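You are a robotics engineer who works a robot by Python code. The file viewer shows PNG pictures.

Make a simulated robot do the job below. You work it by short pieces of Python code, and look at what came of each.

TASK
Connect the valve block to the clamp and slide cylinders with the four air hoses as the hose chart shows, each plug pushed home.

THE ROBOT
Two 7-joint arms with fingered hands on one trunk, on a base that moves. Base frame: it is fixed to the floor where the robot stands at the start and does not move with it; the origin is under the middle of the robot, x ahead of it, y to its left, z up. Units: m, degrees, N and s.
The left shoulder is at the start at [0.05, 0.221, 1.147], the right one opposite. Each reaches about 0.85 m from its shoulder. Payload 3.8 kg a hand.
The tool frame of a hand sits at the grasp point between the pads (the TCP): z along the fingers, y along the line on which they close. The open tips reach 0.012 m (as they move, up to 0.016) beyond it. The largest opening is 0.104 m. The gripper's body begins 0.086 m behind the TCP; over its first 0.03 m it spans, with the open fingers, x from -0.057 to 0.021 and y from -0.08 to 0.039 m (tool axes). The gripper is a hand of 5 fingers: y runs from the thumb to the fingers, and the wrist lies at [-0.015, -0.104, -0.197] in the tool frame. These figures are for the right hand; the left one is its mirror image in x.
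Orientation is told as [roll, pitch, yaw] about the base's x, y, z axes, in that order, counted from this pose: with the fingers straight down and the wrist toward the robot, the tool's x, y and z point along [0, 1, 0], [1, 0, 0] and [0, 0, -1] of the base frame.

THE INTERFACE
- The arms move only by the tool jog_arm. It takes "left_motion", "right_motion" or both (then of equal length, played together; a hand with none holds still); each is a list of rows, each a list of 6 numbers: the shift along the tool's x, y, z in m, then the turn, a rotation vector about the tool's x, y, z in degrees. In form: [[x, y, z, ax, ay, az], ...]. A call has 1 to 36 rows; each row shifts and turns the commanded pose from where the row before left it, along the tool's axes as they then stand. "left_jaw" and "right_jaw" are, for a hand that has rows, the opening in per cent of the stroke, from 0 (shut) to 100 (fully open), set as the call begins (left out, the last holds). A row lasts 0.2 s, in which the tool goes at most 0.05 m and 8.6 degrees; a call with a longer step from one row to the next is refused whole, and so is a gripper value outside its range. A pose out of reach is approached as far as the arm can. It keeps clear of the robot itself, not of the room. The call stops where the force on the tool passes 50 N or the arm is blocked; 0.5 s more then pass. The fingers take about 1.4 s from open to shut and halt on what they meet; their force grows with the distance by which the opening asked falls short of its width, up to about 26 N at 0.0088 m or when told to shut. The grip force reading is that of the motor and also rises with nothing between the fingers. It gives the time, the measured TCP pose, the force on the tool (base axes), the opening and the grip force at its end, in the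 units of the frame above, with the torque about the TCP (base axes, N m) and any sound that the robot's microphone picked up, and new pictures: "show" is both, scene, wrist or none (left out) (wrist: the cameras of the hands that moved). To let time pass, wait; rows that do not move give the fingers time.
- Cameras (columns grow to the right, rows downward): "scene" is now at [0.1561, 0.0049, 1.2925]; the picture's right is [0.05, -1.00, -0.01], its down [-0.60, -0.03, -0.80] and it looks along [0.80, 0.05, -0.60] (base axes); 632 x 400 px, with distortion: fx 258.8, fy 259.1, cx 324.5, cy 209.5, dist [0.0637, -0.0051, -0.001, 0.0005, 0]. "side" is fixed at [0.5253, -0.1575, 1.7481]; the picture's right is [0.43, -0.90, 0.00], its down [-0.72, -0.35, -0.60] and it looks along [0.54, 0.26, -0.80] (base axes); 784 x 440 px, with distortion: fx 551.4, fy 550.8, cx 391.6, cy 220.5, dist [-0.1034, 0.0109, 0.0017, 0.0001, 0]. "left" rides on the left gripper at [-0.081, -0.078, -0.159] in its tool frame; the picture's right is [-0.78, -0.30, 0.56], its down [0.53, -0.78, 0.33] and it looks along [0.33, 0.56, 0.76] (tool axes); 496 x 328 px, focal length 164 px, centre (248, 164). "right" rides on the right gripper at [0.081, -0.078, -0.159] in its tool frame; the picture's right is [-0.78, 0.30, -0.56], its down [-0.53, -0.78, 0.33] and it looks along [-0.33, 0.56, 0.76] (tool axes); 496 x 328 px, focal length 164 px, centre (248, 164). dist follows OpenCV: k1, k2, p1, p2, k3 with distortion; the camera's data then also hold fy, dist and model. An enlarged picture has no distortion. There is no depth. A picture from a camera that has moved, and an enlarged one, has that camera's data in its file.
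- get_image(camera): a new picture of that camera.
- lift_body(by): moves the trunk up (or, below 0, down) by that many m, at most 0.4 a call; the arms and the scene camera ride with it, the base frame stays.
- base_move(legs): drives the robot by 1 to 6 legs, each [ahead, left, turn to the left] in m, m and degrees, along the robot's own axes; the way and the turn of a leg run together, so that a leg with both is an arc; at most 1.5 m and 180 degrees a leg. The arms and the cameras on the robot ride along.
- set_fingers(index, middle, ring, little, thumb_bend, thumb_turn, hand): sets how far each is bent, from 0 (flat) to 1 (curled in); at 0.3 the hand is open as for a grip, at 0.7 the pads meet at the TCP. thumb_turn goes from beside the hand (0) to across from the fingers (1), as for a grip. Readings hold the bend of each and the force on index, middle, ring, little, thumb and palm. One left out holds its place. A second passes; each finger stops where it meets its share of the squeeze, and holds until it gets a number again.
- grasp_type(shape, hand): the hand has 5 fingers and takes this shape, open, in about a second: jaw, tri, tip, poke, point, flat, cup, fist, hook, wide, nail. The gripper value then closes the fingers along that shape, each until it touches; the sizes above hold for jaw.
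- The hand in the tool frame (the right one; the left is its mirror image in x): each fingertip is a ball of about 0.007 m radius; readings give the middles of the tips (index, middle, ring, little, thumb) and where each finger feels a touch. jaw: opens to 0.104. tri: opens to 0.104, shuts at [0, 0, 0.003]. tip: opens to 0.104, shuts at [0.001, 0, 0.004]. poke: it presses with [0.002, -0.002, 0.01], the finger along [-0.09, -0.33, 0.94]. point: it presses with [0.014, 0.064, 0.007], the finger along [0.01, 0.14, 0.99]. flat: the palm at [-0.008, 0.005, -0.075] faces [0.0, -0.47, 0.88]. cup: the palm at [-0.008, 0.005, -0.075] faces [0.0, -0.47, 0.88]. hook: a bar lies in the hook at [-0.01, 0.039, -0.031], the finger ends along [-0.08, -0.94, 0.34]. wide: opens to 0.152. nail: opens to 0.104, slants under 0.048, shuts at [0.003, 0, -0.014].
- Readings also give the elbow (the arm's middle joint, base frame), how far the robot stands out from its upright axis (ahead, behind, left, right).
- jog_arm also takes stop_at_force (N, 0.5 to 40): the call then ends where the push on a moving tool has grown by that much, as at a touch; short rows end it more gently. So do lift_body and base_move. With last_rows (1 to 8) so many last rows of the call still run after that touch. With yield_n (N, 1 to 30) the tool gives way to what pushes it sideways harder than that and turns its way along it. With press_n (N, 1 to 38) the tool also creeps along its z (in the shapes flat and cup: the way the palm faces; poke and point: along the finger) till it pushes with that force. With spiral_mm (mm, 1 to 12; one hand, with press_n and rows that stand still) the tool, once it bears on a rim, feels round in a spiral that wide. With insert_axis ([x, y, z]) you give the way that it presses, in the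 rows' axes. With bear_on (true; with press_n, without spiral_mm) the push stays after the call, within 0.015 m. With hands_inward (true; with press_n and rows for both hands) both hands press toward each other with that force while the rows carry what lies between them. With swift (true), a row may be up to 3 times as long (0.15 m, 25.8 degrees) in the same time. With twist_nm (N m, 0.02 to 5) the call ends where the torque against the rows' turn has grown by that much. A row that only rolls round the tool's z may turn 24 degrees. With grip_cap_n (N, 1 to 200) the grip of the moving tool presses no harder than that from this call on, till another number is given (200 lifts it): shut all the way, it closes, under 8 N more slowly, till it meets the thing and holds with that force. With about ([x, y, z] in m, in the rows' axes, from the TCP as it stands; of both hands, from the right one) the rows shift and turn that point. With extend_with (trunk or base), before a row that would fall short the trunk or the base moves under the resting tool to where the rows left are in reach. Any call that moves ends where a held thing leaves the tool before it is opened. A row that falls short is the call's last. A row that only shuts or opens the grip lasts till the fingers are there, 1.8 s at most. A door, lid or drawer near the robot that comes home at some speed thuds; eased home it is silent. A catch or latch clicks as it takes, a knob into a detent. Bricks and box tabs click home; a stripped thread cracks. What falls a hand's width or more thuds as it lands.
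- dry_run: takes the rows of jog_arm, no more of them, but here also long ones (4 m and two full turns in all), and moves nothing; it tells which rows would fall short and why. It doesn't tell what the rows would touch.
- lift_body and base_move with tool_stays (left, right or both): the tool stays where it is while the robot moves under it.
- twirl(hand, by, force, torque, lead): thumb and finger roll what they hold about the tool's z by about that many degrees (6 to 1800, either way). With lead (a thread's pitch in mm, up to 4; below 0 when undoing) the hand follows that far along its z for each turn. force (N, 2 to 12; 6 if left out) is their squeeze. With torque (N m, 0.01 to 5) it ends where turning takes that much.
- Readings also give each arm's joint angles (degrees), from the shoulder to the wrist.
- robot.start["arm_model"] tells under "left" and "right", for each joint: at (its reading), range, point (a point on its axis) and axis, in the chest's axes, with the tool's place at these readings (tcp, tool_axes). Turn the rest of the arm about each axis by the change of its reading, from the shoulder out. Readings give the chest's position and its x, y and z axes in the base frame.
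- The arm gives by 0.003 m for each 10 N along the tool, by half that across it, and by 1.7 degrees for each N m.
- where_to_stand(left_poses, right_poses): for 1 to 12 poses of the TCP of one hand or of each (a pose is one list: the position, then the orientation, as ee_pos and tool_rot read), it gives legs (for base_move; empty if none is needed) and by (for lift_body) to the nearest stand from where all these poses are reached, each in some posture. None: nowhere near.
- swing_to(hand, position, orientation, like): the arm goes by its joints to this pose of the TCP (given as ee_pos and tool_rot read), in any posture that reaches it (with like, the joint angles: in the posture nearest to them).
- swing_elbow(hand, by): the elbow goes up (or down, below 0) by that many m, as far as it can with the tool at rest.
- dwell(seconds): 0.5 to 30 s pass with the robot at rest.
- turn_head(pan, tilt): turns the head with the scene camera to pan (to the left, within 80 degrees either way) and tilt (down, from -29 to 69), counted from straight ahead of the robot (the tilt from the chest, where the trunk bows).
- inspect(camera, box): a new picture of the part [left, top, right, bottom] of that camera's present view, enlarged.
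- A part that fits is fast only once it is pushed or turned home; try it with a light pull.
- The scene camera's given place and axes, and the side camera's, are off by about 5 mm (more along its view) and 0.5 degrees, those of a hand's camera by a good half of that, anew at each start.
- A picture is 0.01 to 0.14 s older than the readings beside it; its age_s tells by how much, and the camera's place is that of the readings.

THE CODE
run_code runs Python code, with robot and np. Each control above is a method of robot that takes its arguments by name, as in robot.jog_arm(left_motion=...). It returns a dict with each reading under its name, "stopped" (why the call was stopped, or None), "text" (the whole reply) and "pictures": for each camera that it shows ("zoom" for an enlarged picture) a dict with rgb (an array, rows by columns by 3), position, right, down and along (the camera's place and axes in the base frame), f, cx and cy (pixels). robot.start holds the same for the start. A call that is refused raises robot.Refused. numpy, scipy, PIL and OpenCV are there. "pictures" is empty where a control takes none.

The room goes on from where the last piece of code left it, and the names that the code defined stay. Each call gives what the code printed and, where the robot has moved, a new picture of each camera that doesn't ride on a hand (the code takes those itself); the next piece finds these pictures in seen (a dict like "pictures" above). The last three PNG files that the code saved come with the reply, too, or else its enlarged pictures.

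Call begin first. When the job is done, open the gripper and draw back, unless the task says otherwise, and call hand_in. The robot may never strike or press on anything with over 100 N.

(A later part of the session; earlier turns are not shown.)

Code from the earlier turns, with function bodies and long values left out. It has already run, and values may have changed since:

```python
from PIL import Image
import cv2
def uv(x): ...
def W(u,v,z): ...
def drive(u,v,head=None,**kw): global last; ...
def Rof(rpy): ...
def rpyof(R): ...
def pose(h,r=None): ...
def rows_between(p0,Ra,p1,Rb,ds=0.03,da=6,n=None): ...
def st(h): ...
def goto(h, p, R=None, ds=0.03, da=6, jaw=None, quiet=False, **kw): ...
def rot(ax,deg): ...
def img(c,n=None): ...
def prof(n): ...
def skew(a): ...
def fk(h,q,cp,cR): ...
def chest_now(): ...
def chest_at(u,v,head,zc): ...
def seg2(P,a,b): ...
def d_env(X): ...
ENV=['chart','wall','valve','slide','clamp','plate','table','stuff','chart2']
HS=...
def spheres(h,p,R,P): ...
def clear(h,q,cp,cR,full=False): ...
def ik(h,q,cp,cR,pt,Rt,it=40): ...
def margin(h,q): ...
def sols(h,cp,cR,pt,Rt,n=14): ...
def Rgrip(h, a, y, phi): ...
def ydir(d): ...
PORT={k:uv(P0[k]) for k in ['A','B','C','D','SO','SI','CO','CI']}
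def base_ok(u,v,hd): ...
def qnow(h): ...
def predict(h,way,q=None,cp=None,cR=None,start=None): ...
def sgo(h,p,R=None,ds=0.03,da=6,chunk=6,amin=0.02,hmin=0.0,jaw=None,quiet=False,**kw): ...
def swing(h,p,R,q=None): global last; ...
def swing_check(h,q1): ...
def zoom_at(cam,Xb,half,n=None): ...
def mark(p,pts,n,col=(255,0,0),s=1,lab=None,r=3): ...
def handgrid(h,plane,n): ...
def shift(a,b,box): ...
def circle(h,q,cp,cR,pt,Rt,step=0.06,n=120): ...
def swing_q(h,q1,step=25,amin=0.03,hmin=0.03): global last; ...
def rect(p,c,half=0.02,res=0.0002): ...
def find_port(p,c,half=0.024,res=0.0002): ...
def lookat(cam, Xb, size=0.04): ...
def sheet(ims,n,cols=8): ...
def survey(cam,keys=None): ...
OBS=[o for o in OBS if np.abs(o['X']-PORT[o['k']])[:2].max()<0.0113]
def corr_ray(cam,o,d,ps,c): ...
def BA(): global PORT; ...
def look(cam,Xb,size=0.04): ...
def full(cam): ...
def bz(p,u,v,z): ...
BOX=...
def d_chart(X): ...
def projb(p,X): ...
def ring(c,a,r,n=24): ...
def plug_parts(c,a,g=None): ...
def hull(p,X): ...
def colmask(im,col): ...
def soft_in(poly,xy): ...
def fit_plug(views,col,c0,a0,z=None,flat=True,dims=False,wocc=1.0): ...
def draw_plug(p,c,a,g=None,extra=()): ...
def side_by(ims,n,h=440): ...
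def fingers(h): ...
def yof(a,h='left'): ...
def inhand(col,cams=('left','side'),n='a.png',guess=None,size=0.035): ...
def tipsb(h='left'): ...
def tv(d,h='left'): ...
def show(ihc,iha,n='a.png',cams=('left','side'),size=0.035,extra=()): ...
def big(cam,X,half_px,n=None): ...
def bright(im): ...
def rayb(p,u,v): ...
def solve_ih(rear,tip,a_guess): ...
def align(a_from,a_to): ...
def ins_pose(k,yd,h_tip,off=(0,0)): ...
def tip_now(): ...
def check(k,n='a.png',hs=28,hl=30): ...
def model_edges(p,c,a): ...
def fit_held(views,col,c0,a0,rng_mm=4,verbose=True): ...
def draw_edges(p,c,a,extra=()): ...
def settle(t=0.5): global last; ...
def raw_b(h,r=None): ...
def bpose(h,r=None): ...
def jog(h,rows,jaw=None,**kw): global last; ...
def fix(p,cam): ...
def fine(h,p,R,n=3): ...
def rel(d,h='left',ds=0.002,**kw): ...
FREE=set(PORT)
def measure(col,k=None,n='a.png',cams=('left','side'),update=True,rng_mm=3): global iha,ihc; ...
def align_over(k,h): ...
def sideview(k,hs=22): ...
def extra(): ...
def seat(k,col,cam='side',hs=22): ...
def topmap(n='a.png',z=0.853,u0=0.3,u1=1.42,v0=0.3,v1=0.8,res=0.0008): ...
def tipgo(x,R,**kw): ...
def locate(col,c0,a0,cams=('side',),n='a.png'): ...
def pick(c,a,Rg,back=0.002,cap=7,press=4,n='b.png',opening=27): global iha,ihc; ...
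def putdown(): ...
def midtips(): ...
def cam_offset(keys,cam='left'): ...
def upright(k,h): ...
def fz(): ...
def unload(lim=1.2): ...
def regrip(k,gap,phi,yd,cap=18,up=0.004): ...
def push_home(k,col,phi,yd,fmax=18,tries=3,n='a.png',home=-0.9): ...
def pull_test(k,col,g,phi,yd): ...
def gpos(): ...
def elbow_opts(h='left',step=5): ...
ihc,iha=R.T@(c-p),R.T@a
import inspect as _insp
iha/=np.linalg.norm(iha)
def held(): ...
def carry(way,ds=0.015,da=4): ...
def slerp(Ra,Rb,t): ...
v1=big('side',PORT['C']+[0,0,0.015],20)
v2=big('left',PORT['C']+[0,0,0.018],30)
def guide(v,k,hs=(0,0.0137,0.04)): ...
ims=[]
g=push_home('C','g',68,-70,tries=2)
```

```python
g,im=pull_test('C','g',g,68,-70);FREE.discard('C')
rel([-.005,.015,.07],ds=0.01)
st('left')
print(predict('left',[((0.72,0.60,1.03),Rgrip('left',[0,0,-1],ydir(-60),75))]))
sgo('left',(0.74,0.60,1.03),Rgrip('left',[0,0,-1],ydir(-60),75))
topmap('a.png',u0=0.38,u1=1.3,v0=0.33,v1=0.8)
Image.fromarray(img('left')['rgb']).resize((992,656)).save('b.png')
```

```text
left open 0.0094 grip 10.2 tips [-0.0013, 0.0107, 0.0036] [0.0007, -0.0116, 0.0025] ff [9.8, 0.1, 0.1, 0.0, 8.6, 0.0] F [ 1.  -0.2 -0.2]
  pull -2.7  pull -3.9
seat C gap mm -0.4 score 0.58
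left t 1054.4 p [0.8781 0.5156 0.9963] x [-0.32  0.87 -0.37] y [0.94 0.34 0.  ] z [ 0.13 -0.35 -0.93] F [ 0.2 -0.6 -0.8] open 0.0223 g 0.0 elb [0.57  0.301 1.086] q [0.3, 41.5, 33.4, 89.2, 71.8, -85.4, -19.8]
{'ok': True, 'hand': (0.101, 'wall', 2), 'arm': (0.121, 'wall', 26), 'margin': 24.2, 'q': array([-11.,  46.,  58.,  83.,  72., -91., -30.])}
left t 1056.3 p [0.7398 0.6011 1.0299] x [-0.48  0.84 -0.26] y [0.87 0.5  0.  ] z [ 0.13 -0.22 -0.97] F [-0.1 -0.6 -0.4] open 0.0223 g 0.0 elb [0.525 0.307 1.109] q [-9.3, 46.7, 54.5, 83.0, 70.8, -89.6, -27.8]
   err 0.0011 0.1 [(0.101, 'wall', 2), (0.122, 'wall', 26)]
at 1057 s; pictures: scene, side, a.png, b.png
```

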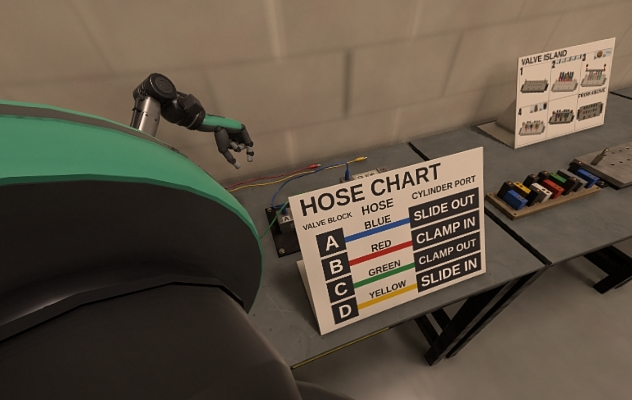

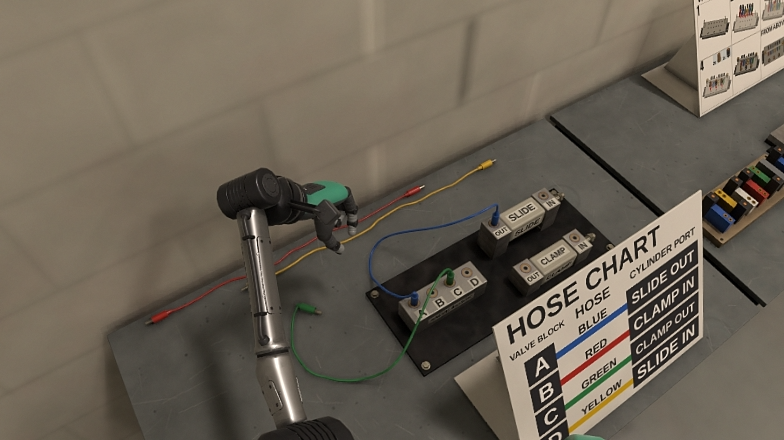

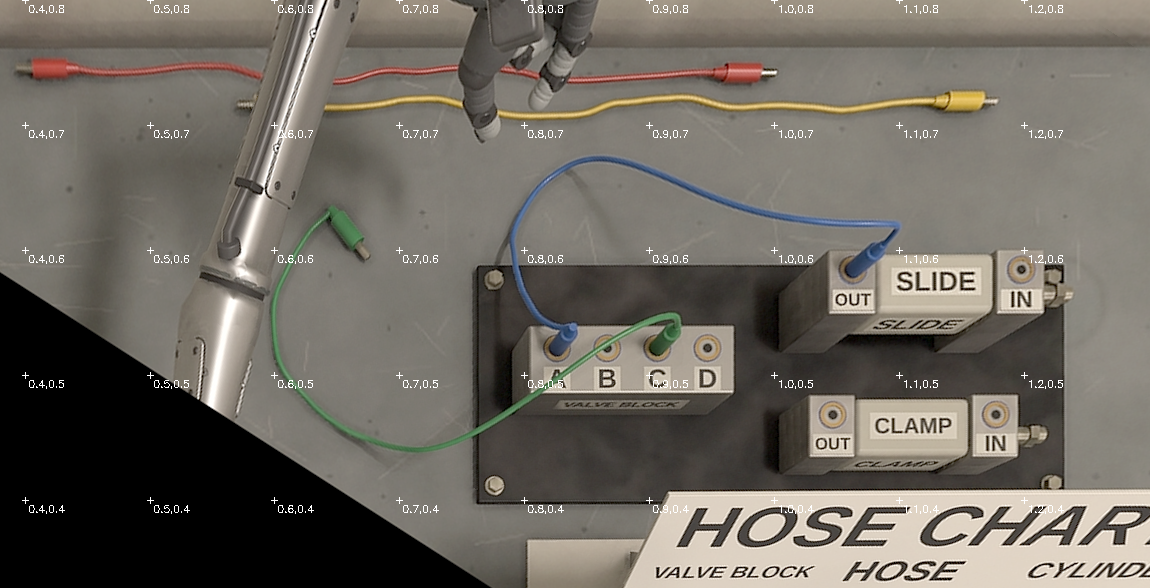

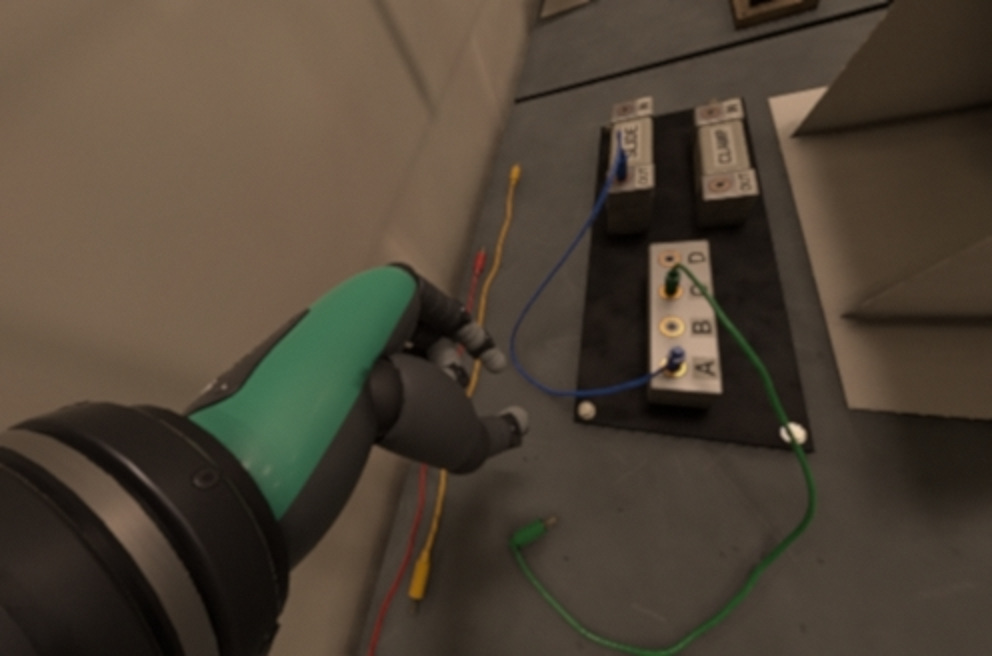

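```python
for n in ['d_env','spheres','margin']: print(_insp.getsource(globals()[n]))
print(HS,BOX,OBS)
```

```text
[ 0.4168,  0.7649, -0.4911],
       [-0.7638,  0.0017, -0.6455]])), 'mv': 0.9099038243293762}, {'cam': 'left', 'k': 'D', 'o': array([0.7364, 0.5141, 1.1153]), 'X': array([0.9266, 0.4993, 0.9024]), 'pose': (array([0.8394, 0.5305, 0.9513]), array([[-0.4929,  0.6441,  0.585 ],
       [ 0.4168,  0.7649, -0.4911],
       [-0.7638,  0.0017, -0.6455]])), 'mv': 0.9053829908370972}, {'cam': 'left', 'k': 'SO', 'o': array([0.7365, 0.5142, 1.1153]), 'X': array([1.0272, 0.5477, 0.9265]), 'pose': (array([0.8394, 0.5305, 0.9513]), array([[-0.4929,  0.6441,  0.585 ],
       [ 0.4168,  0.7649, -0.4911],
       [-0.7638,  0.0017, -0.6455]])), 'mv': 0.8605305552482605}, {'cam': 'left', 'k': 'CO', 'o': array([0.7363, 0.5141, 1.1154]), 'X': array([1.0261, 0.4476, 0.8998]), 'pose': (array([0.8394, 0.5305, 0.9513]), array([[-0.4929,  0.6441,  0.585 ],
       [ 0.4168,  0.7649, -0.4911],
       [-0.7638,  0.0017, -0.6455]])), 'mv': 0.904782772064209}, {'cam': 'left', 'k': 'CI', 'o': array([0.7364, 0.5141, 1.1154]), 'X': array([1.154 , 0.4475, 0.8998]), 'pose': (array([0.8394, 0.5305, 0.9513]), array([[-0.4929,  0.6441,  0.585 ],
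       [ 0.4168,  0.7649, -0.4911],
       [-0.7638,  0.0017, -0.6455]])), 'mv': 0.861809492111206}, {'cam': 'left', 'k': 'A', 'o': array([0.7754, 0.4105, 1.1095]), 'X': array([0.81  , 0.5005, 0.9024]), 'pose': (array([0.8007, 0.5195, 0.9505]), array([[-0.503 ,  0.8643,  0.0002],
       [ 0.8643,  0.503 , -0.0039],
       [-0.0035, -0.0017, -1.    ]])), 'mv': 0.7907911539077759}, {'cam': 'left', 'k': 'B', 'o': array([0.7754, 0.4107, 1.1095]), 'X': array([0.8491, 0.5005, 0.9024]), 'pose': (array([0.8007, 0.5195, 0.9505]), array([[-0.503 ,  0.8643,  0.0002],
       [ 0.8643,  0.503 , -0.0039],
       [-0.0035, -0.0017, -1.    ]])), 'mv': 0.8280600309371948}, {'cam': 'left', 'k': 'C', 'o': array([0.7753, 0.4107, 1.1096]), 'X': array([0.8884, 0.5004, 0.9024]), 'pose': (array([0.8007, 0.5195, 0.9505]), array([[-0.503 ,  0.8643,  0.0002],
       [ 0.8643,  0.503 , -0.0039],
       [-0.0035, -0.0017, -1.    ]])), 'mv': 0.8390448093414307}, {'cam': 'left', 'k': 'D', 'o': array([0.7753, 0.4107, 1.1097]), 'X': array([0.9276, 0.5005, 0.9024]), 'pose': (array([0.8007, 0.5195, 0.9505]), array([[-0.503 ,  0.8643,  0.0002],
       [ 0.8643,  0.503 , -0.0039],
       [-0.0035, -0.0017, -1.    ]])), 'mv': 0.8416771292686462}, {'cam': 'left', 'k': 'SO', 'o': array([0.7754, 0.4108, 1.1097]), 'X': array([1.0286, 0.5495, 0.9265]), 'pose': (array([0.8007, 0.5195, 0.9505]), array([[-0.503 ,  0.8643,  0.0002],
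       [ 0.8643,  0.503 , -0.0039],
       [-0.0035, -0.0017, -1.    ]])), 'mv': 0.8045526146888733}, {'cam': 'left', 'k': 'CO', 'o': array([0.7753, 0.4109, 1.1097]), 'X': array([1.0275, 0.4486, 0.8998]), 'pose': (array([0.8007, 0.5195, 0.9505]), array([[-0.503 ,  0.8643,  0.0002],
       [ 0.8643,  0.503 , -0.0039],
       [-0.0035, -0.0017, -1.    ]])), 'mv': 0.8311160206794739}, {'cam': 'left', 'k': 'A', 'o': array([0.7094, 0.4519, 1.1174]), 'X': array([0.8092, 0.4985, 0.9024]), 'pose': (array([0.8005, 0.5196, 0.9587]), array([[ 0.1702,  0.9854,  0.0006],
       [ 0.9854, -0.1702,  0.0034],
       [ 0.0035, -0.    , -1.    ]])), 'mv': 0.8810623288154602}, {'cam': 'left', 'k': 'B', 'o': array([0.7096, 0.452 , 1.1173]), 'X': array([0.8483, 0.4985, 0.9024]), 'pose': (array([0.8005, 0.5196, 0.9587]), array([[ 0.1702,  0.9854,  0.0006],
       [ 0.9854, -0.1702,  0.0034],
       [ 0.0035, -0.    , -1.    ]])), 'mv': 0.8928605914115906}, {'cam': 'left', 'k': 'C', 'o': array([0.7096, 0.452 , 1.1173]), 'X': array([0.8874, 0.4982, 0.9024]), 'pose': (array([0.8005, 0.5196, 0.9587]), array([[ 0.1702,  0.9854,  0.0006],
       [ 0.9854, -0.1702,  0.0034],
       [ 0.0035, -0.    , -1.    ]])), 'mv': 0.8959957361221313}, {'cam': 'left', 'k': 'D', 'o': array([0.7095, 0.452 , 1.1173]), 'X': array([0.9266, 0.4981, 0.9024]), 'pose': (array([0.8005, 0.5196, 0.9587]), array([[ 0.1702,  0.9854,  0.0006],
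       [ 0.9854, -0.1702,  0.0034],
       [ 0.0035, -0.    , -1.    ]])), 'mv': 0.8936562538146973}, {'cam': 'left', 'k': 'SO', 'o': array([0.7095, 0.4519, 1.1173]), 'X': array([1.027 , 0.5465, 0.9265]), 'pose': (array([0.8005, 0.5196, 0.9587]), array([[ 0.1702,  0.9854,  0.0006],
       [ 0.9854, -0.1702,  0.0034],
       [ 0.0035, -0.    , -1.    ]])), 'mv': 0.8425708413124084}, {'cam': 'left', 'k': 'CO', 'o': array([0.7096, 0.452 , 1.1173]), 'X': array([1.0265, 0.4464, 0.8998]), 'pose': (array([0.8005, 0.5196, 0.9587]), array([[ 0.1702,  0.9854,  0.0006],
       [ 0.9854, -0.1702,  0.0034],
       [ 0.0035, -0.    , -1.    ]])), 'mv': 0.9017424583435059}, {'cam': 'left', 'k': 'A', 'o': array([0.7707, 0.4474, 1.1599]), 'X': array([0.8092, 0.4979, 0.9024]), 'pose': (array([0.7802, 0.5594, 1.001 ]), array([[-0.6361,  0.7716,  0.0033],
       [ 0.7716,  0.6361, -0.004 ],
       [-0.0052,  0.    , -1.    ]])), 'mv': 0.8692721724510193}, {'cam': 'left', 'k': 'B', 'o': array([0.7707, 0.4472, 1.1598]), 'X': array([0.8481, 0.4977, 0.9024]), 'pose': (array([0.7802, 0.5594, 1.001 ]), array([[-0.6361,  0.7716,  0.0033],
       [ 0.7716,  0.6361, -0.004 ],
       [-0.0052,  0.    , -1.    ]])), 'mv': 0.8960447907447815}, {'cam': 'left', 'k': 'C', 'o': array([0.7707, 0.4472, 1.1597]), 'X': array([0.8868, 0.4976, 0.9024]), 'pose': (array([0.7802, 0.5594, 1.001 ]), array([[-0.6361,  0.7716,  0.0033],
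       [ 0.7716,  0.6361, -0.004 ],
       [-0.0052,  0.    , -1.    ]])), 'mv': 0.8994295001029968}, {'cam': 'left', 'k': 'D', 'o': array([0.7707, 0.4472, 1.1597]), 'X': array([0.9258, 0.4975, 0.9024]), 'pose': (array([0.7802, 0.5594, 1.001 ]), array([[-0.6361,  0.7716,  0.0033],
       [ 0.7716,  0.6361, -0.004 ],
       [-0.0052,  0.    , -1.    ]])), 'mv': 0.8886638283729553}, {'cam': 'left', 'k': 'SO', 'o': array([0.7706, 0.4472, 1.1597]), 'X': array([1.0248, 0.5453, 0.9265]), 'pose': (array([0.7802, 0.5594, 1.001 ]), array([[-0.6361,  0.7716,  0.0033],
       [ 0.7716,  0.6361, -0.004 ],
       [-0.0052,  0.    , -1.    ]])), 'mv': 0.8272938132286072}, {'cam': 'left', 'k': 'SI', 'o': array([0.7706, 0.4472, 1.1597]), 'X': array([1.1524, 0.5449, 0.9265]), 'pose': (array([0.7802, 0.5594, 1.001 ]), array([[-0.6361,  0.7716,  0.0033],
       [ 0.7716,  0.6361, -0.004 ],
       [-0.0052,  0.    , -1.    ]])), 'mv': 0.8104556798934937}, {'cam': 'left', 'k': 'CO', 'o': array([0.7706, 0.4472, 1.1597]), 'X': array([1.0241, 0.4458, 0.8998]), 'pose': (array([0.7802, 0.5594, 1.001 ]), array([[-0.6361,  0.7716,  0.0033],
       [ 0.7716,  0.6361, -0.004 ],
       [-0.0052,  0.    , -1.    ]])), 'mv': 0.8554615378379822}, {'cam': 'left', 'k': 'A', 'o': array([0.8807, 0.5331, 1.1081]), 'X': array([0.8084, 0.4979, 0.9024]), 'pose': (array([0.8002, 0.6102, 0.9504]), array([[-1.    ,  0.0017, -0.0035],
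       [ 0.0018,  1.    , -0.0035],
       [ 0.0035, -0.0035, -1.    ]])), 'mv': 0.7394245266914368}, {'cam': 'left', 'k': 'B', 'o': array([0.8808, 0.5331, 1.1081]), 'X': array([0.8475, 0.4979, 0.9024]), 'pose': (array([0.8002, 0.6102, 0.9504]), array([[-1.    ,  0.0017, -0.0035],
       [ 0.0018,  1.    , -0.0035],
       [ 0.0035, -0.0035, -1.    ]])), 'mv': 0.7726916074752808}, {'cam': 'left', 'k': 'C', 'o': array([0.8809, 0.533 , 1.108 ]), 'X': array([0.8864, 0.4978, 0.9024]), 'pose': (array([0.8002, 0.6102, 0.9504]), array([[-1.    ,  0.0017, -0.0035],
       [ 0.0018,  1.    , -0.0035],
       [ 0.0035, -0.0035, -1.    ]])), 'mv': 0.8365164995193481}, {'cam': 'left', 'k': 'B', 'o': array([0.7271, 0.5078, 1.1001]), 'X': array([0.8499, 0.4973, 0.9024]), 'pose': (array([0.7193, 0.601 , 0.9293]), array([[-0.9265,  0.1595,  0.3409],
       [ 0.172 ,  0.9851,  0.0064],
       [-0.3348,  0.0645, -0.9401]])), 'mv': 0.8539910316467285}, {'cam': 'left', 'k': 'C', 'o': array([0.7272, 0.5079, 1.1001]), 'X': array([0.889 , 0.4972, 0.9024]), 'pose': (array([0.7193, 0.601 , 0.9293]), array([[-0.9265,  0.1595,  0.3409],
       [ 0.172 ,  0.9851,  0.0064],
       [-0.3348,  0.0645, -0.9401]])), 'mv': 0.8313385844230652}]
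at 1057 s; pictures: none, as the robot has not moved
```

```python
BOX0=list(BOX);ENV0=list(ENV)
def set_plugs(keys=None):
    global BOX,ENV
    keys=sorted(set(PORT)-FREE) if keys is None else keys
    BOX=BOX0+[(tuple(PORT[k]+[-.0065,-.0065,0]),tuple(PORT[k]+[.0065,.0065,.038])) for k in keys];ENV=ENV0+['plug'+k for k in keys]
set_plugs()
def handclear(p,R):
    H=HS[:,:3]*[-1,1,1];X=p+H@R.T;wr=p+R@[0.015,-0.104,-0.197];ha=R@[0,0.6015,0.7986]
    X=np.vstack([X,wr,wr-ha*0.05,wr+ha*0.05]);r_=np.r_[HS[:,3],0.045,0.045,0.048]
    D=d_env(X)-r_;i,j=np.unravel_index(D.argmin(),D.shape);return round(float(D[i,j]),3),ENV[i],int(j)
for k in('CO','CI','SI'):
    for phi in(52,68):
        print(k,phi,[(yd,handclear(PORT[k]+[0,0,0.018 if phi==52 else 0.014],Rgrip('left',[0,0,-1],ydir(yd),phi))) for yd in range(-90,-9,10)])
```

```text
CO 52 [(-90, (-0.006, 'slide', 7)), (-80, (-0.011, 'plugSO', 2)), (-70, (-0.01, 'plugSO', 2)), (-60, (-0.006, 'slide', 7)), (-50, (-0.004, 'slide', 7)), (-40, (0.006, 'slide', 7)), (-30, (0.016, 'slide', 6)), (-20, (-0.003, 'chart', 13)), (-10, (-0.035, 'chart', 13))]
CO 68 [(-90, (0.008, 'slide', 7)), (-80, (0.005, 'plugSO', 2)), (-70, (0.004, 'plugSO', 2)), (-60, (0.008, 'slide', 7)), (-50, (0.008, 'slide', 7)), (-40, (0.001, 'chart', 0)), (-30, (-0.006, 'chart', 0)), (-20, (-0.017, 'chart', 13)), (-10, (-0.037, 'chart', 13))]
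CI 52 [(-90, (-0.006, 'slide', 7)), (-80, (-0.006, 'slide', 7)), (-70, (-0.006, 'slide', 7)), (-60, (-0.006, 'slide', 7)), (-50, (-0.006, 'slide', 7)), (-40, (-0.006, 'slide', 7)), (-30, (-0.0, 'slide', 7)), (-20, (-0.002, 'chart', 13)), (-10, (-0.035, 'chart', 13))]
CI 68 [(-90, (0.008, 'slide', 7)), (-80, (0.008, 'slide', 7)), (-70, (0.008, 'slide', 7)), (-60, (0.008, 'slide', 7)), (-50, (0.008, 'slide', 7)), (-40, (0.001, 'chart', 0)), (-30, (-0.005, 'chart', 0)), (-20, (-0.017, 'chart', 13)), (-10, (-0.037, 'chart', 13))]
SI 52 [(-90, (0.03, 'wall', 13)), (-80, (0.034, 'slide', 8)), (-70, (0.034, 'slide', 8)), (-60, (0.033, 'slide', 8)), (-50, (0.033, 'slide', 8)), (-40, (0.031, 'slide', 9)), (-30, (0.026, 'slide', 9)), (-20, (0.022, 'slide', 9)), (-10, (0.02, 'slide', 9))]
SI 68 [(-90, (0.034, 'slide', 8)), (-80, (0.035, 'slide', 8)), (-70, (0.035, 'slide', 8)), (-60, (0.035, 'slide', 8)), (-50, (0.034, 'slide', 8)), (-40, (0.034, 'slide', 8)), (-30, (0.034, 'slide', 8)), (-20, (0.032, 'slide', 9)), (-10, (0.031, 'slide', 9))]
at 1057 s; pictures: none, as the robot has not moved
```

```python
cp,cR=chest_now();print(cp)
def best(k,yd,phi,cp,cR,n=16):
    Rt=Rgrip('left',[0,0,-1],ydir(yd),phi);s=sols('left',cp,cR,PORT[k]+[0,0,0.025],Rt,n)
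    s=[x for x in s if x[1][5]<0]
    if not s:return None
    C=circle('left',s[0][1],cp,cR,PORT[k]+[0,0,0.025],Rt,n=40)
    sc=[(round(float(min(clear('left',q,cp,cR),margin('left',q).min()/200)),3),i) for i,q in enumerate(C)]
    b=max(sc);q=C[b[1]]
    return b[0],np.degrees(q).round().tolist(),fk('left',q,cp,cR)[2][3].round(2).tolist(),sum(x[0]>0.02 for x in sc)
for (u_,v_,hd,zc) in[(0.716,-0.1,-64.6,1.295),(0.716,-0.1,-64.6,1.38),(0.80,-0.1,-64.6,1.295),(0.80,-0.1,-64.6,1.38),(0.88,-0.1,-64.6,1.38)]:
    cp,cR=chest_at(u_,v_,hd,zc);print(u_,v_,hd,zc,base_ok(u_,v_,hd))
    for k,yd in(('CO',-40),('CO',-55),('CI',-50),('SI',-50)): print('  ',k,yd,best(k,yd,52,cp,cR))
```

```text
[ 0.6972 -0.1103  1.2938]
0.716 -0.1 -64.6 1.295 (0.15, np.float64(0.078))
   CO -40 (0.057, [8.0, 72.0, -29.0, 95.0, 70.0, -19.0, 51.0], [0.55, 0.37, 1.19], 79)
   CO -55 (0.052, [5.0, 45.0, 3.0, 84.0, 80.0, -51.0, 5.0], [0.58, 0.31, 1.09], 63)
   CI -50 (0.046, [68.0, 56.0, -92.0, 66.0, 123.0, -18.0, 9.0], [0.7, 0.38, 1.22], 35)
   SI -50 (0.036, [73.0, 43.0, -98.0, 30.0, 156.0, -37.0, -22.0], [0.76, 0.36, 1.22], 13)
0.716 -0.1 -64.6 1.38 (0.15, np.float64(0.078))
   CO -40 (0.057, [28.0, 67.0, -62.0, 80.0, 84.0, -6.0, 39.0], [0.59, 0.37, 1.26], 71)
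   CO -55 (0.052, [9.0, 43.0, -10.0, 68.0, 91.0, -42.0, -11.0], [0.6, 0.31, 1.17], 46)
   CI -50 (0.045, [57.0, 43.0, -90.0, 44.0, 154.0, -19.0, -26.0], [0.73, 0.35, 1.25], 18)
   SI -50 None
0.8 -0.1 -64.6 1.295 (0.22, np.float64(0.078))
   CO -40 (0.055, [-52.0, 81.0, 20.0, 104.0, 90.0, -8.0, 36.0], [0.58, 0.36, 1.25], 25)
   CO -55 (0.052, [-18.0, 52.0, 15.0, 93.0, 93.0, -47.0, -1.0], [0.59, 0.31, 1.12], 45)
   CI -50 (0.046, [51.0, 71.0, -75.0, 83.0, 114.0, -17.0, 11.0], [0.69, 0.39, 1.22], 43)
   SI -50 (0.058, [60.0, 64.0, -78.0, 58.0, 137.0, -33.0, -14.0], [0.73, 0.39, 1.22], 29)
0.8 -0.1 -64.6 1.38 (0.22, np.float64(0.078))
   CO -40 (0.054, [-6.0, 74.0, -33.0, 89.0, 138.0, -4.0, -18.0], [0.61, 0.36, 1.28], 41)
   CO -55 (0.052, [-10.0, 52.0, -2.0, 78.0, 105.0, -38.0, -17.0], [0.61, 0.31, 1.2], 38)
   CI -50 (0.046, [38.0, 58.0, -67.0, 66.0, 131.0, -17.0, -14.0], [0.72, 0.37, 1.25], 26)
   SI -50 (0.058, [50.0, 48.0, -67.0, 33.0, 142.0, -38.0, -31.0], [0.78, 0.36, 1.25], 27)
0.88 -0.1 -64.6 1.38 (0.272, np.float64(0.078))
   CO -40 (0.057, [-44.0, 85.0, -9.0, 94.0, -125.0, -14.0, -109.0], [0.67, 0.37, 1.34], 58)
   CO -55 (0.052, [54.0, 85.0, -110.0, 83.0, -153.0, -28.0, -85.0], [0.7, 0.38, 1.34], 27)
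   CI -50 (0.046, [21.0, 70.0, -56.0, 78.0, 146.0, -15.0, -30.0], [0.74, 0.37, 1.27], 25)
   SI -50 (0.058, [27.0, 61.0, -44.0, 53.0, 133.0, -37.0, -28.0], [0.77, 0.37, 1.25], 25)
at 1057 s; pictures: none, as the robot has not moved
```

```python
c,a=locate('g',np.array([0.657,0.614]),np.array([0.58,-0.81,0]),('left','side'))
def Rv(d): # vertical hand, closing line ydir(d)
    y=ydir(d);z=np.array([0,0,-1.]);return np.column_stack([np.cross(y,z),y,z])
d0=np.degrees(np.arctan2(-yof(-a)[0],yof(-a)[1]));print('d0',d0)
for tot in(100,120,140):
    way=[(c+[0,0,.06],Rv(d0)),(c+[0,0,.004],Rv(d0)),((0.645,0.615,0.872),Rv(d0+tot/2)),((0.63,0.61,0.865),Rv(d0+tot))]
    pr=predict('left',way);a2=rot('z',tot)@a;Rp=Rgrip('left',a2,yof(a2),52)
    print(tot,a2,pr)
    way+=[((0.63,0.61,0.95),Rv(d0+tot)),((0.63,0.61,0.95),Rv(d0+tot/2)),((0.63,0.61,0.94),Rp),((0.63,0.61,0.86),Rp)]
    print('    pick',predict('left',way))
    Rm=Rgrip('left',[0,0,-1],ydir(-42),52)
    way+=[((0.66,0.56,0.91),slerp(Rp,Rm,.3)),((0.75,0.48,0.98),slerp(Rp,Rm,.8)),((0.88,0.45,1.0),Rm),(PORT['CO']+[0,0,.07],Rm),(PORT['CO']+[0,0,.022],Rm)]
    print('    CO',predict('left',way))
```

```text
plug [0.6566 0.6146 0.856 ] [ 0.6129 -0.7901  0.    ]
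d0 -52.197246259976026
100 [0.6717 0.7408 0.    ] {'ok': True, 'hand': (0.036, 'table', 10), 'arm': (0.087, 'chart', 20), 'margin': 27.1, 'q': array([  7.,  13.,  54.,  89., -28., -83.,  57.])}
    pick {'ok': True, 'hand': (0.013, 'table', 0), 'arm': (0.071, 'table', 26), 'margin': 6.2, 'q': array([ -20.,   38.,   59.,   52.,  100.,  -84., -166.])}
    CO {'ok': True, 'hand': (0.006, 'slide', 7), 'arm': (0.029, 'chart', 22), 'margin': 6.2, 'q': array([ -2.,  37.,  10.,  94.,  60., -49.,  23.])}
120 [0.3778 0.9259 0.    ] {'ok': True, 'hand': (0.036, 'table', 10), 'arm': (0.062, 'chart', 19), 'margin': 24.4, 'q': array([ 15.,  15.,  54.,  80., -38., -91.,  73.])}
    pick {'ok': True, 'hand': (0.013, 'table', 0), 'arm': (0.058, 'chart', 17), 'margin': 13.5, 'q': array([ -31.,   27.,   56.,   74.,  104.,  -58., -149.])}
    CO {'ok': True, 'hand': (0.006, 'slide', 7), 'arm': (0.053, 'plugC', 26), 'margin': 12.1, 'q': array([ -0.,  64., -14.,  94.,  74., -27.,  37.])}
140 [0.0383 0.9993 0.    ] {'ok': True, 'hand': (0.036, 'table', 10), 'arm': (0.037, 'chart', 17), 'margin': 17.0, 'q': array([ 24.,  19.,  55.,  69., -45., -98.,  89.])}
    pick {'ok': True, 'hand': (0.013, 'table', 0), 'arm': (0.033, 'chart', 17), 'margin': 1.1, 'q': array([ -45.,   28.,   46.,   89.,  106.,  -25., -129.])}
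    CO {'ok': False, 'hand': (0.006, 'slide', 7), 'arm': (0.033, 'chart', 17), 'margin': 1.1, 'q': array([-65., 113.,  18.,  94.,  99.,  11.,  53.])}
at 1059 s; pictures: a.png
```

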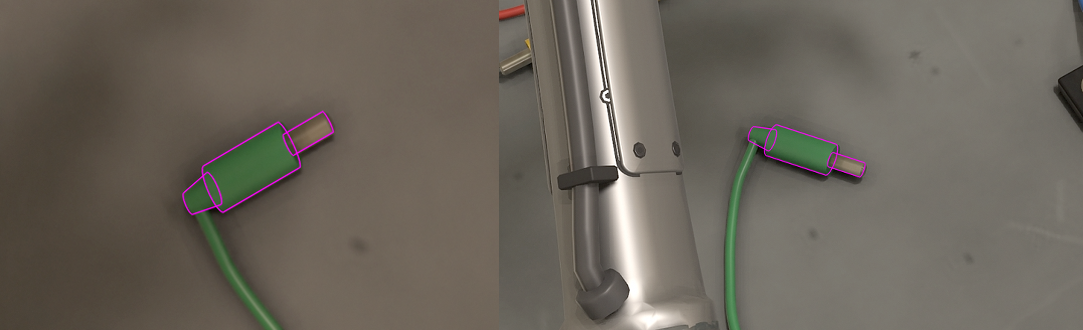

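```python
sgo('left',c+[0,0,.07],Rv(d0),jaw=27,quiet=True)
c,a=locate('g',c,a,('left',))
pick(c,a,Rv(d0),back=0.0,cap=7)
carry([((0.645,0.615,0.872),Rv(d0+59)),((0.63,0.61,0.870),Rv(d0+118))],ds=0.01,da=5)
p,R=bpose('left');c,a=p+R@ihc,R@iha
putdown()
a[2]=0;a/=np.linalg.norm(a)
c,a=locate('g',c,a,('left',))
```

```text
plug [0.6553 0.615  0.856 ] [ 0.6105 -0.792   0.    ]
left open 0.0282 grip 0.1 tips [0.0002, 0.0207, 0.0044] [0.0009, -0.0214, 0.003] ff [0.6, 0.0, 0.0, 0.0, 3.5, 0.0] F [-0.8 -0.2  3.7]
(array([0.6706, 0.6285, 0.8582]), array([0.6369, 0.6033, 0.8592]))
left open 0.0 grip 7.4 tips [-0.0008, 0.0058, 0.0047] [0.0004, -0.0161, 0.0042] ff [9.2, 0.0, 0.0, 0.0, 8.6, 0.1] F [1.1 1.  5.7]
left open 0.0056 grip 6.7 tips [-0.0004, 0.0094, 0.0051] [0.0, -0.0136, 0.0035] ff [6.9, 0.0, 0.0, 0.0, 6.5, 0.1] F [-0.2 -0.8 -0.2]
in hand [-0.0013 -0.0012  0.0084] [-1.     -0.0013 -0.0035]
left open 0.0055 grip 6.3 tips [-0.0004, 0.0094, 0.0051] [-0.0008, -0.0141, 0.0028] ff [6.9, 0.1, 0.1, 0.0, 6.4, 0.0] F [ 0.2 -1.1 -0.1]
left open 0.0054 grip 6.7 tips [-0.0004, 0.0094, 0.0051] [-0.0001, -0.0134, 0.0029] ff [6.7, 0.0, 0.1, 0.1, 6.6, 0.0] F [ 0.1  0.4 -0.7]
left open 0.0054 grip 7.2 tips [-0.0004, 0.0094, 0.0051] [-0.0001, -0.0134, 0.0029] ff [6.7, 0.0, 0.0, 0.0, 6.4, 0.1] F [-0.5 -0.4 -0.5]
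plug [0.6241 0.6128 0.856 ] [0.4924 0.8704 0.    ]
at 1084 s; pictures: scene, side, b.png, a.png
```

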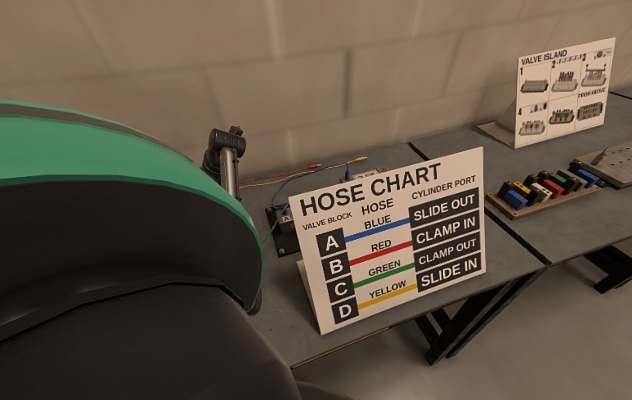

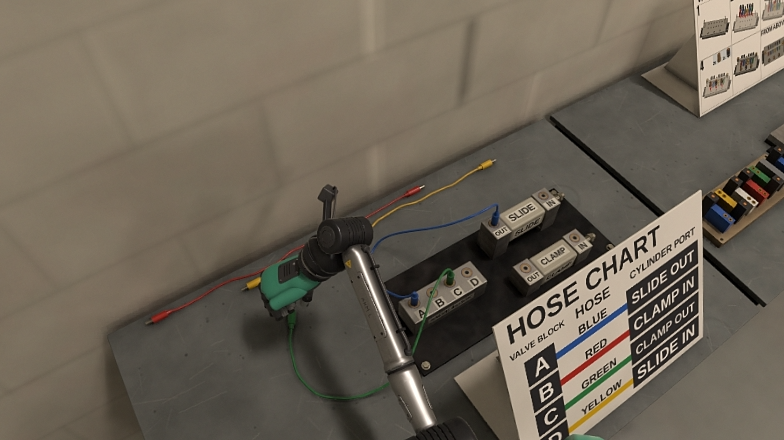

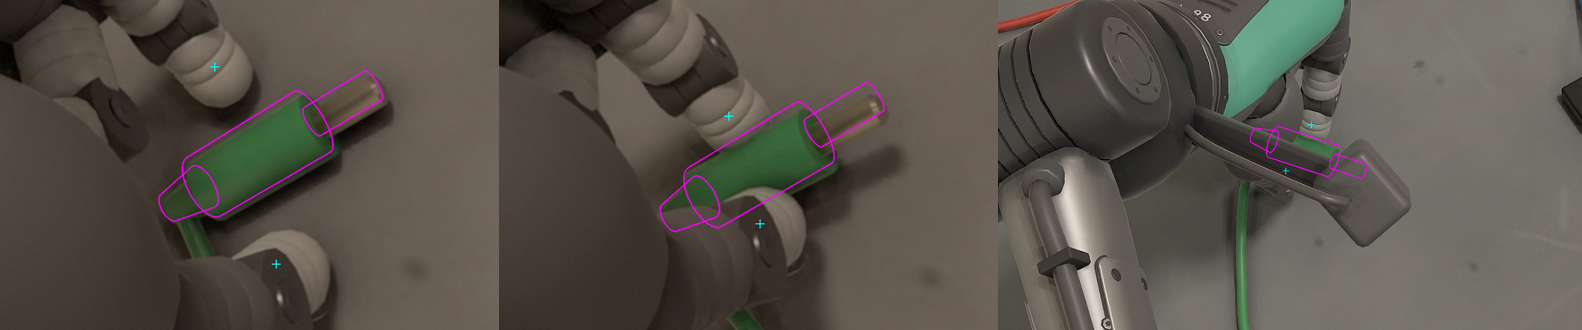

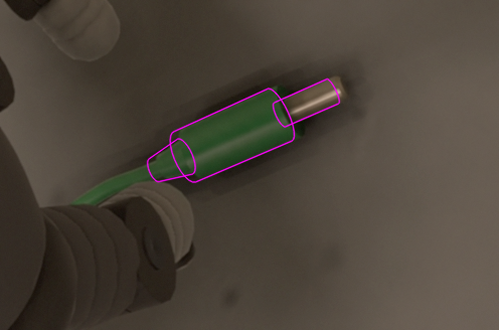

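```python
aa=rot('z',2)@a;Rp=Rgrip('left',aa,yof(aa),52)
pre=[(c+[0,0,.10],Rv(d0+118)),(c+[0,0,.10],Rv(d0+60)),(c+[0,0,.08],Rp)]
Rm=Rgrip('left',[0,0,-1],ydir(-42),52)
def wayCO(Rp): return [((0.66,0.56,0.91),slerp(Rp,Rm,.3)),((0.75,0.48,0.98),slerp(Rp,Rm,.8)),((0.88,0.45,1.0),Rm),(PORT['CO']+[0,0,.07],Rm)]
print(predict('left',pre+[(c+[0,0,.004],Rp)]+wayCO(Rp)+[(PORT['CO']+[0,0,.022],Rm)]))
for p_,R_ in pre: sgo('left',p_,R_,quiet=True)
st('left')
print(predict('left',[(c+[0,0,.004],Rp)]+wayCO(Rp)+[(PORT['CO']+[0,0,.022],Rm)]))
c,a=locate('g',c,a,('left',))
```

```text
{'ok': True, 'hand': (0.006, 'slide', 7), 'arm': (0.046, 'chart', 22), 'margin': 13.8, 'q': array([ -3.,  54.,  -4.,  94.,  69., -36.,  32.])}
left t 1097.2 p [0.6243 0.6119 0.9353] x [0.29 0.54 0.79] y [ 0.88 -0.47  0.  ] z [ 0.37  0.7  -0.61] F [ 0.7  0.1 -0.1] open 0.0261 g 0.1 elb [0.452 0.203 1.089] q [-34.1, 29.4, 64.7, 81.0, 102.6, -69.0, -142.4]
{'ok': True, 'hand': (0.006, 'slide', 7), 'arm': (0.041, 'chart', 22), 'margin': 18.2, 'q': array([ -3.,  49.,   1.,  94.,  66., -40.,  29.])}
plug [0.6248 0.6164 0.856 ] [0.5002 0.8659 0.    ]
at 1098 s; pictures: scene, side, a.png
```

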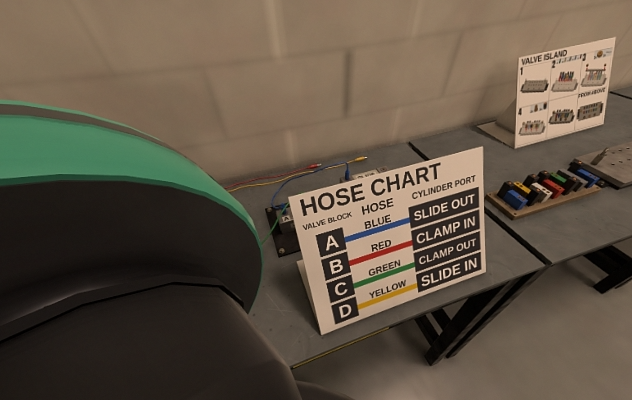

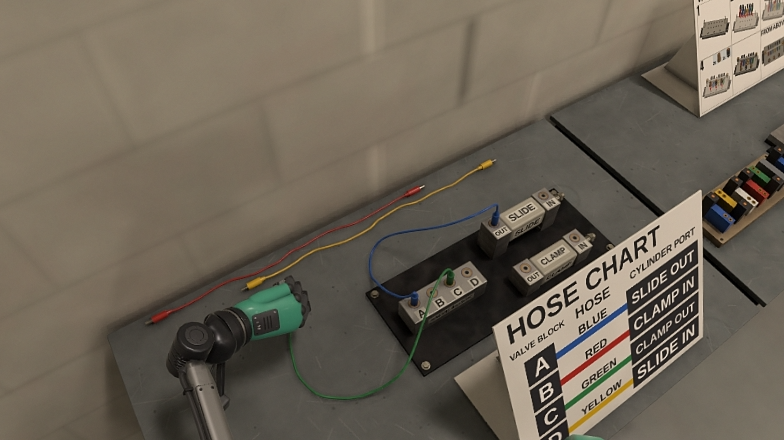

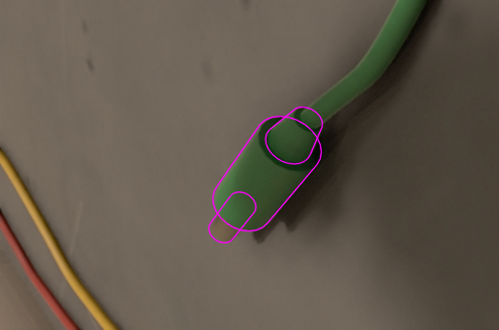

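```python
c=c-0.004*a
Rp=Rgrip('left',a,yof(a),52)
pick(c,a,Rp,back=0.003,cap=7)
```

```text
left open 0.0292 grip 0.0 tips [-0.0005, 0.0212, 0.0037] [0.0002, -0.0217, 0.0023] ff [3.6, 0.0, 0.1, 0.1, 0.4, 0.1] F [-0.9 -0.3  3.9]
(array([0.6407, 0.5984, 0.8575]), array([0.6033, 0.6194, 0.8588]))
left open 0.0049 grip 7.3 tips [-0.0005, 0.0107, 0.0044] [0.0004, -0.0127, 0.0032] ff [9.4, 0.1, 0.0, 0.1, 3.9, 0.0] F [ 2.5 -1.5  4.7]
left open 0.0059 grip 2.8 tips [-0.0011, 0.0104, 0.0052] [0.0004, -0.0127, 0.0032] ff [4.3, 0.0, 0.1, 0.0, 4.3, 0.0] F [ 1.1 -0.3  0.8]
in hand [ 0.0009 -0.003   0.0087] [ 0.6157 -0.0015  0.788 ]
at 1109 s; pictures: scene, side, b.png
```

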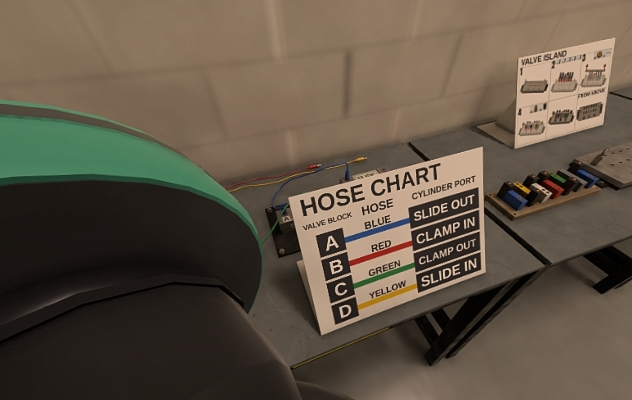

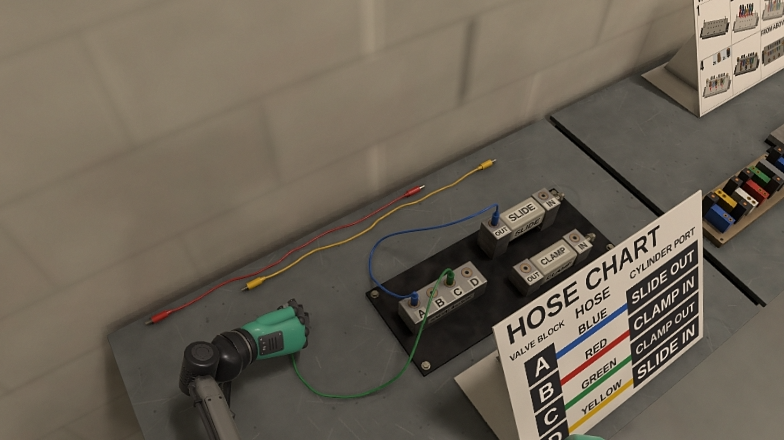

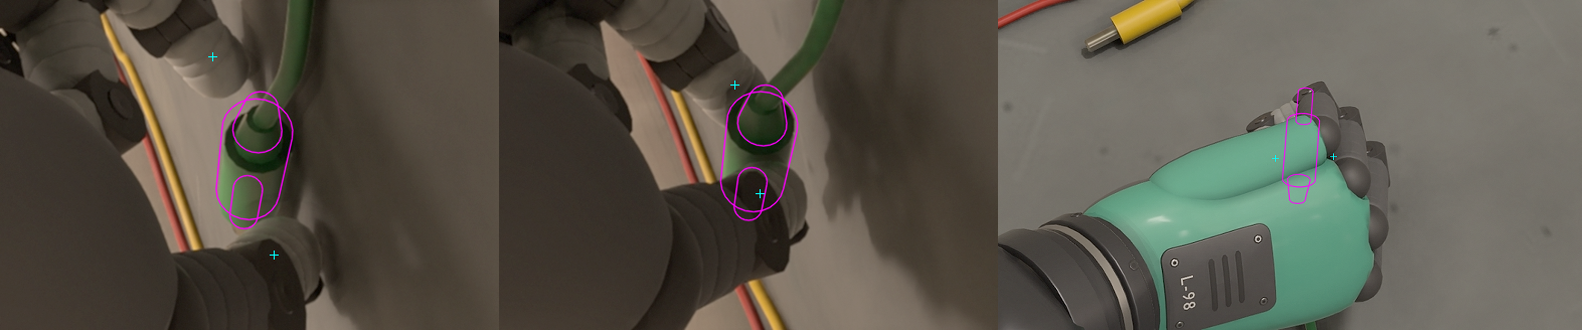

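```python
jog('left',[[0]*6]*2,0,grip_cap_n=10);fingers('left')
ihc[1]=midtips()[1]
pi_,Ri=ins_pose('CO',-42,0.014);print(pi_)
way=wayCO(Rp)[:3]+[(pi_+[0,0,0.025],Ri)]
pr=predict('left',way);print(pr);assert pr['ok'] and pr['arm'][0]>0.03
carry(way[:3])
st('left')
```

```text
left open 0.0046 grip 4.4 tips [-0.0011, 0.0104, 0.0052] [-0.0001, -0.0126, 0.0029] ff [4.9, 0.1, 0.1, 0.0, 4.8, 0.0] F [0.2 0.7 0.2]
[1.0141 0.4542 0.9513]
{'ok': True, 'hand': (0.032, 'plugSO', 7), 'arm': (0.057, 'chart', 22), 'margin': 19.3, 'q': array([ -5.,  56.,   3.,  99.,  69., -42.,  36.])}
left open 0.0039 grip 4.7 tips [-0.0011, 0.0104, 0.0052] [-0.0001, -0.0126, 0.0029] ff [4.9, 0.0, 0.1, 0.0, 4.8, 0.0] F [ 0.7  1.  -0.9]
left open 0.0074 grip 4.4 tips [-0.0018, 0.0105, 0.0038] [-0.0006, -0.013, 0.0032] ff [5.1, 0.1, 0.0, 0.1, 5.0, 0.0] F [-0.  -0.1  0.2]
left open 0.0074 grip 4.8 tips [-0.0018, 0.0105, 0.0038] [-0.0006, -0.013, 0.0032] ff [5.0, 0.0, 0.0, 0.0, 5.1, 0.1] F [-0.  -0.7 -0.4]
left t 1120.5 p [0.8815 0.4502 1.001 ] x [-0.59  0.52 -0.62] y [ 0.67  0.75 -0.  ] z [ 0.46 -0.41 -0.79] F [-0.  -0.7 -0.4] open 0.0074 g 4.8 elb [0.452 0.259 1.125] q [-36.6, 44.2, 39.9, 113.6, 80.2, -51.0, 20.0]
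at 1121 s; pictures: scene, side
```

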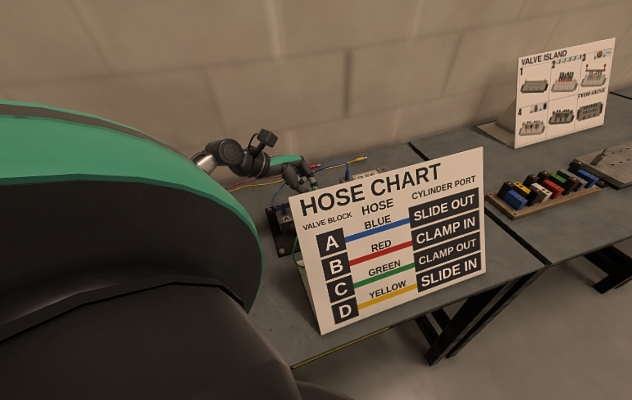

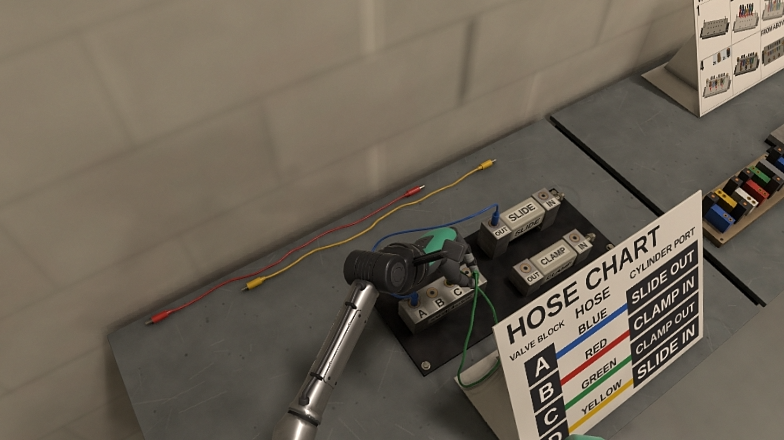

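```python
print(predict('left',[(pi_+[0,0,0.025],Ri),(pi_,Ri)]))
carry([(pi_+[0,0,0.025],Ri)],ds=0.012)
goto('left',pi_,Ri,ds=0.005,quiet=True);fine('left',pi_,Ri,2);settle();fingers('left')
v1=big('side',PORT['CO']+[0,0,0.025],26);v2=big('left',PORT['CO']+[0,0,0.03],36)
p,R=bpose('left');c1,a1=p+R@ihc,R@iha
side_by([draw_edges(v,c1,a1,[PORT['CO']]) for v in(v1,v2)],'a.png',520);print(clear('left',qnow('left'),*chest_now(),1))
```

```text
{'ok': True, 'hand': (0.027, 'plugSO', 7), 'arm': (0.051, 'chart', 22), 'margin': 31.8, 'q': array([ -4.,  53.,   2.,  96.,  68., -41.,  33.])}
left open 0.0074 grip 4.6 tips [-0.0018, 0.0105, 0.0038] [-0.0006, -0.013, 0.0032] ff [5.1, 0.0, 0.1, 0.0, 5.0, 0.1] F [-0.9 -0.4  0. ]
left open 0.0074 grip 4.8 tips [-0.0018, 0.0105, 0.0038] [-0.0006, -0.013, 0.0032] ff [5.1, 0.1, 0.0, 0.0, 4.9, 0.1] F [ 0.4  0.  -0.9]
[(0.027, 'plugSO', 7), (0.052, 'chart', 22)]
at 1129 s; pictures: scene, side, a.png
```

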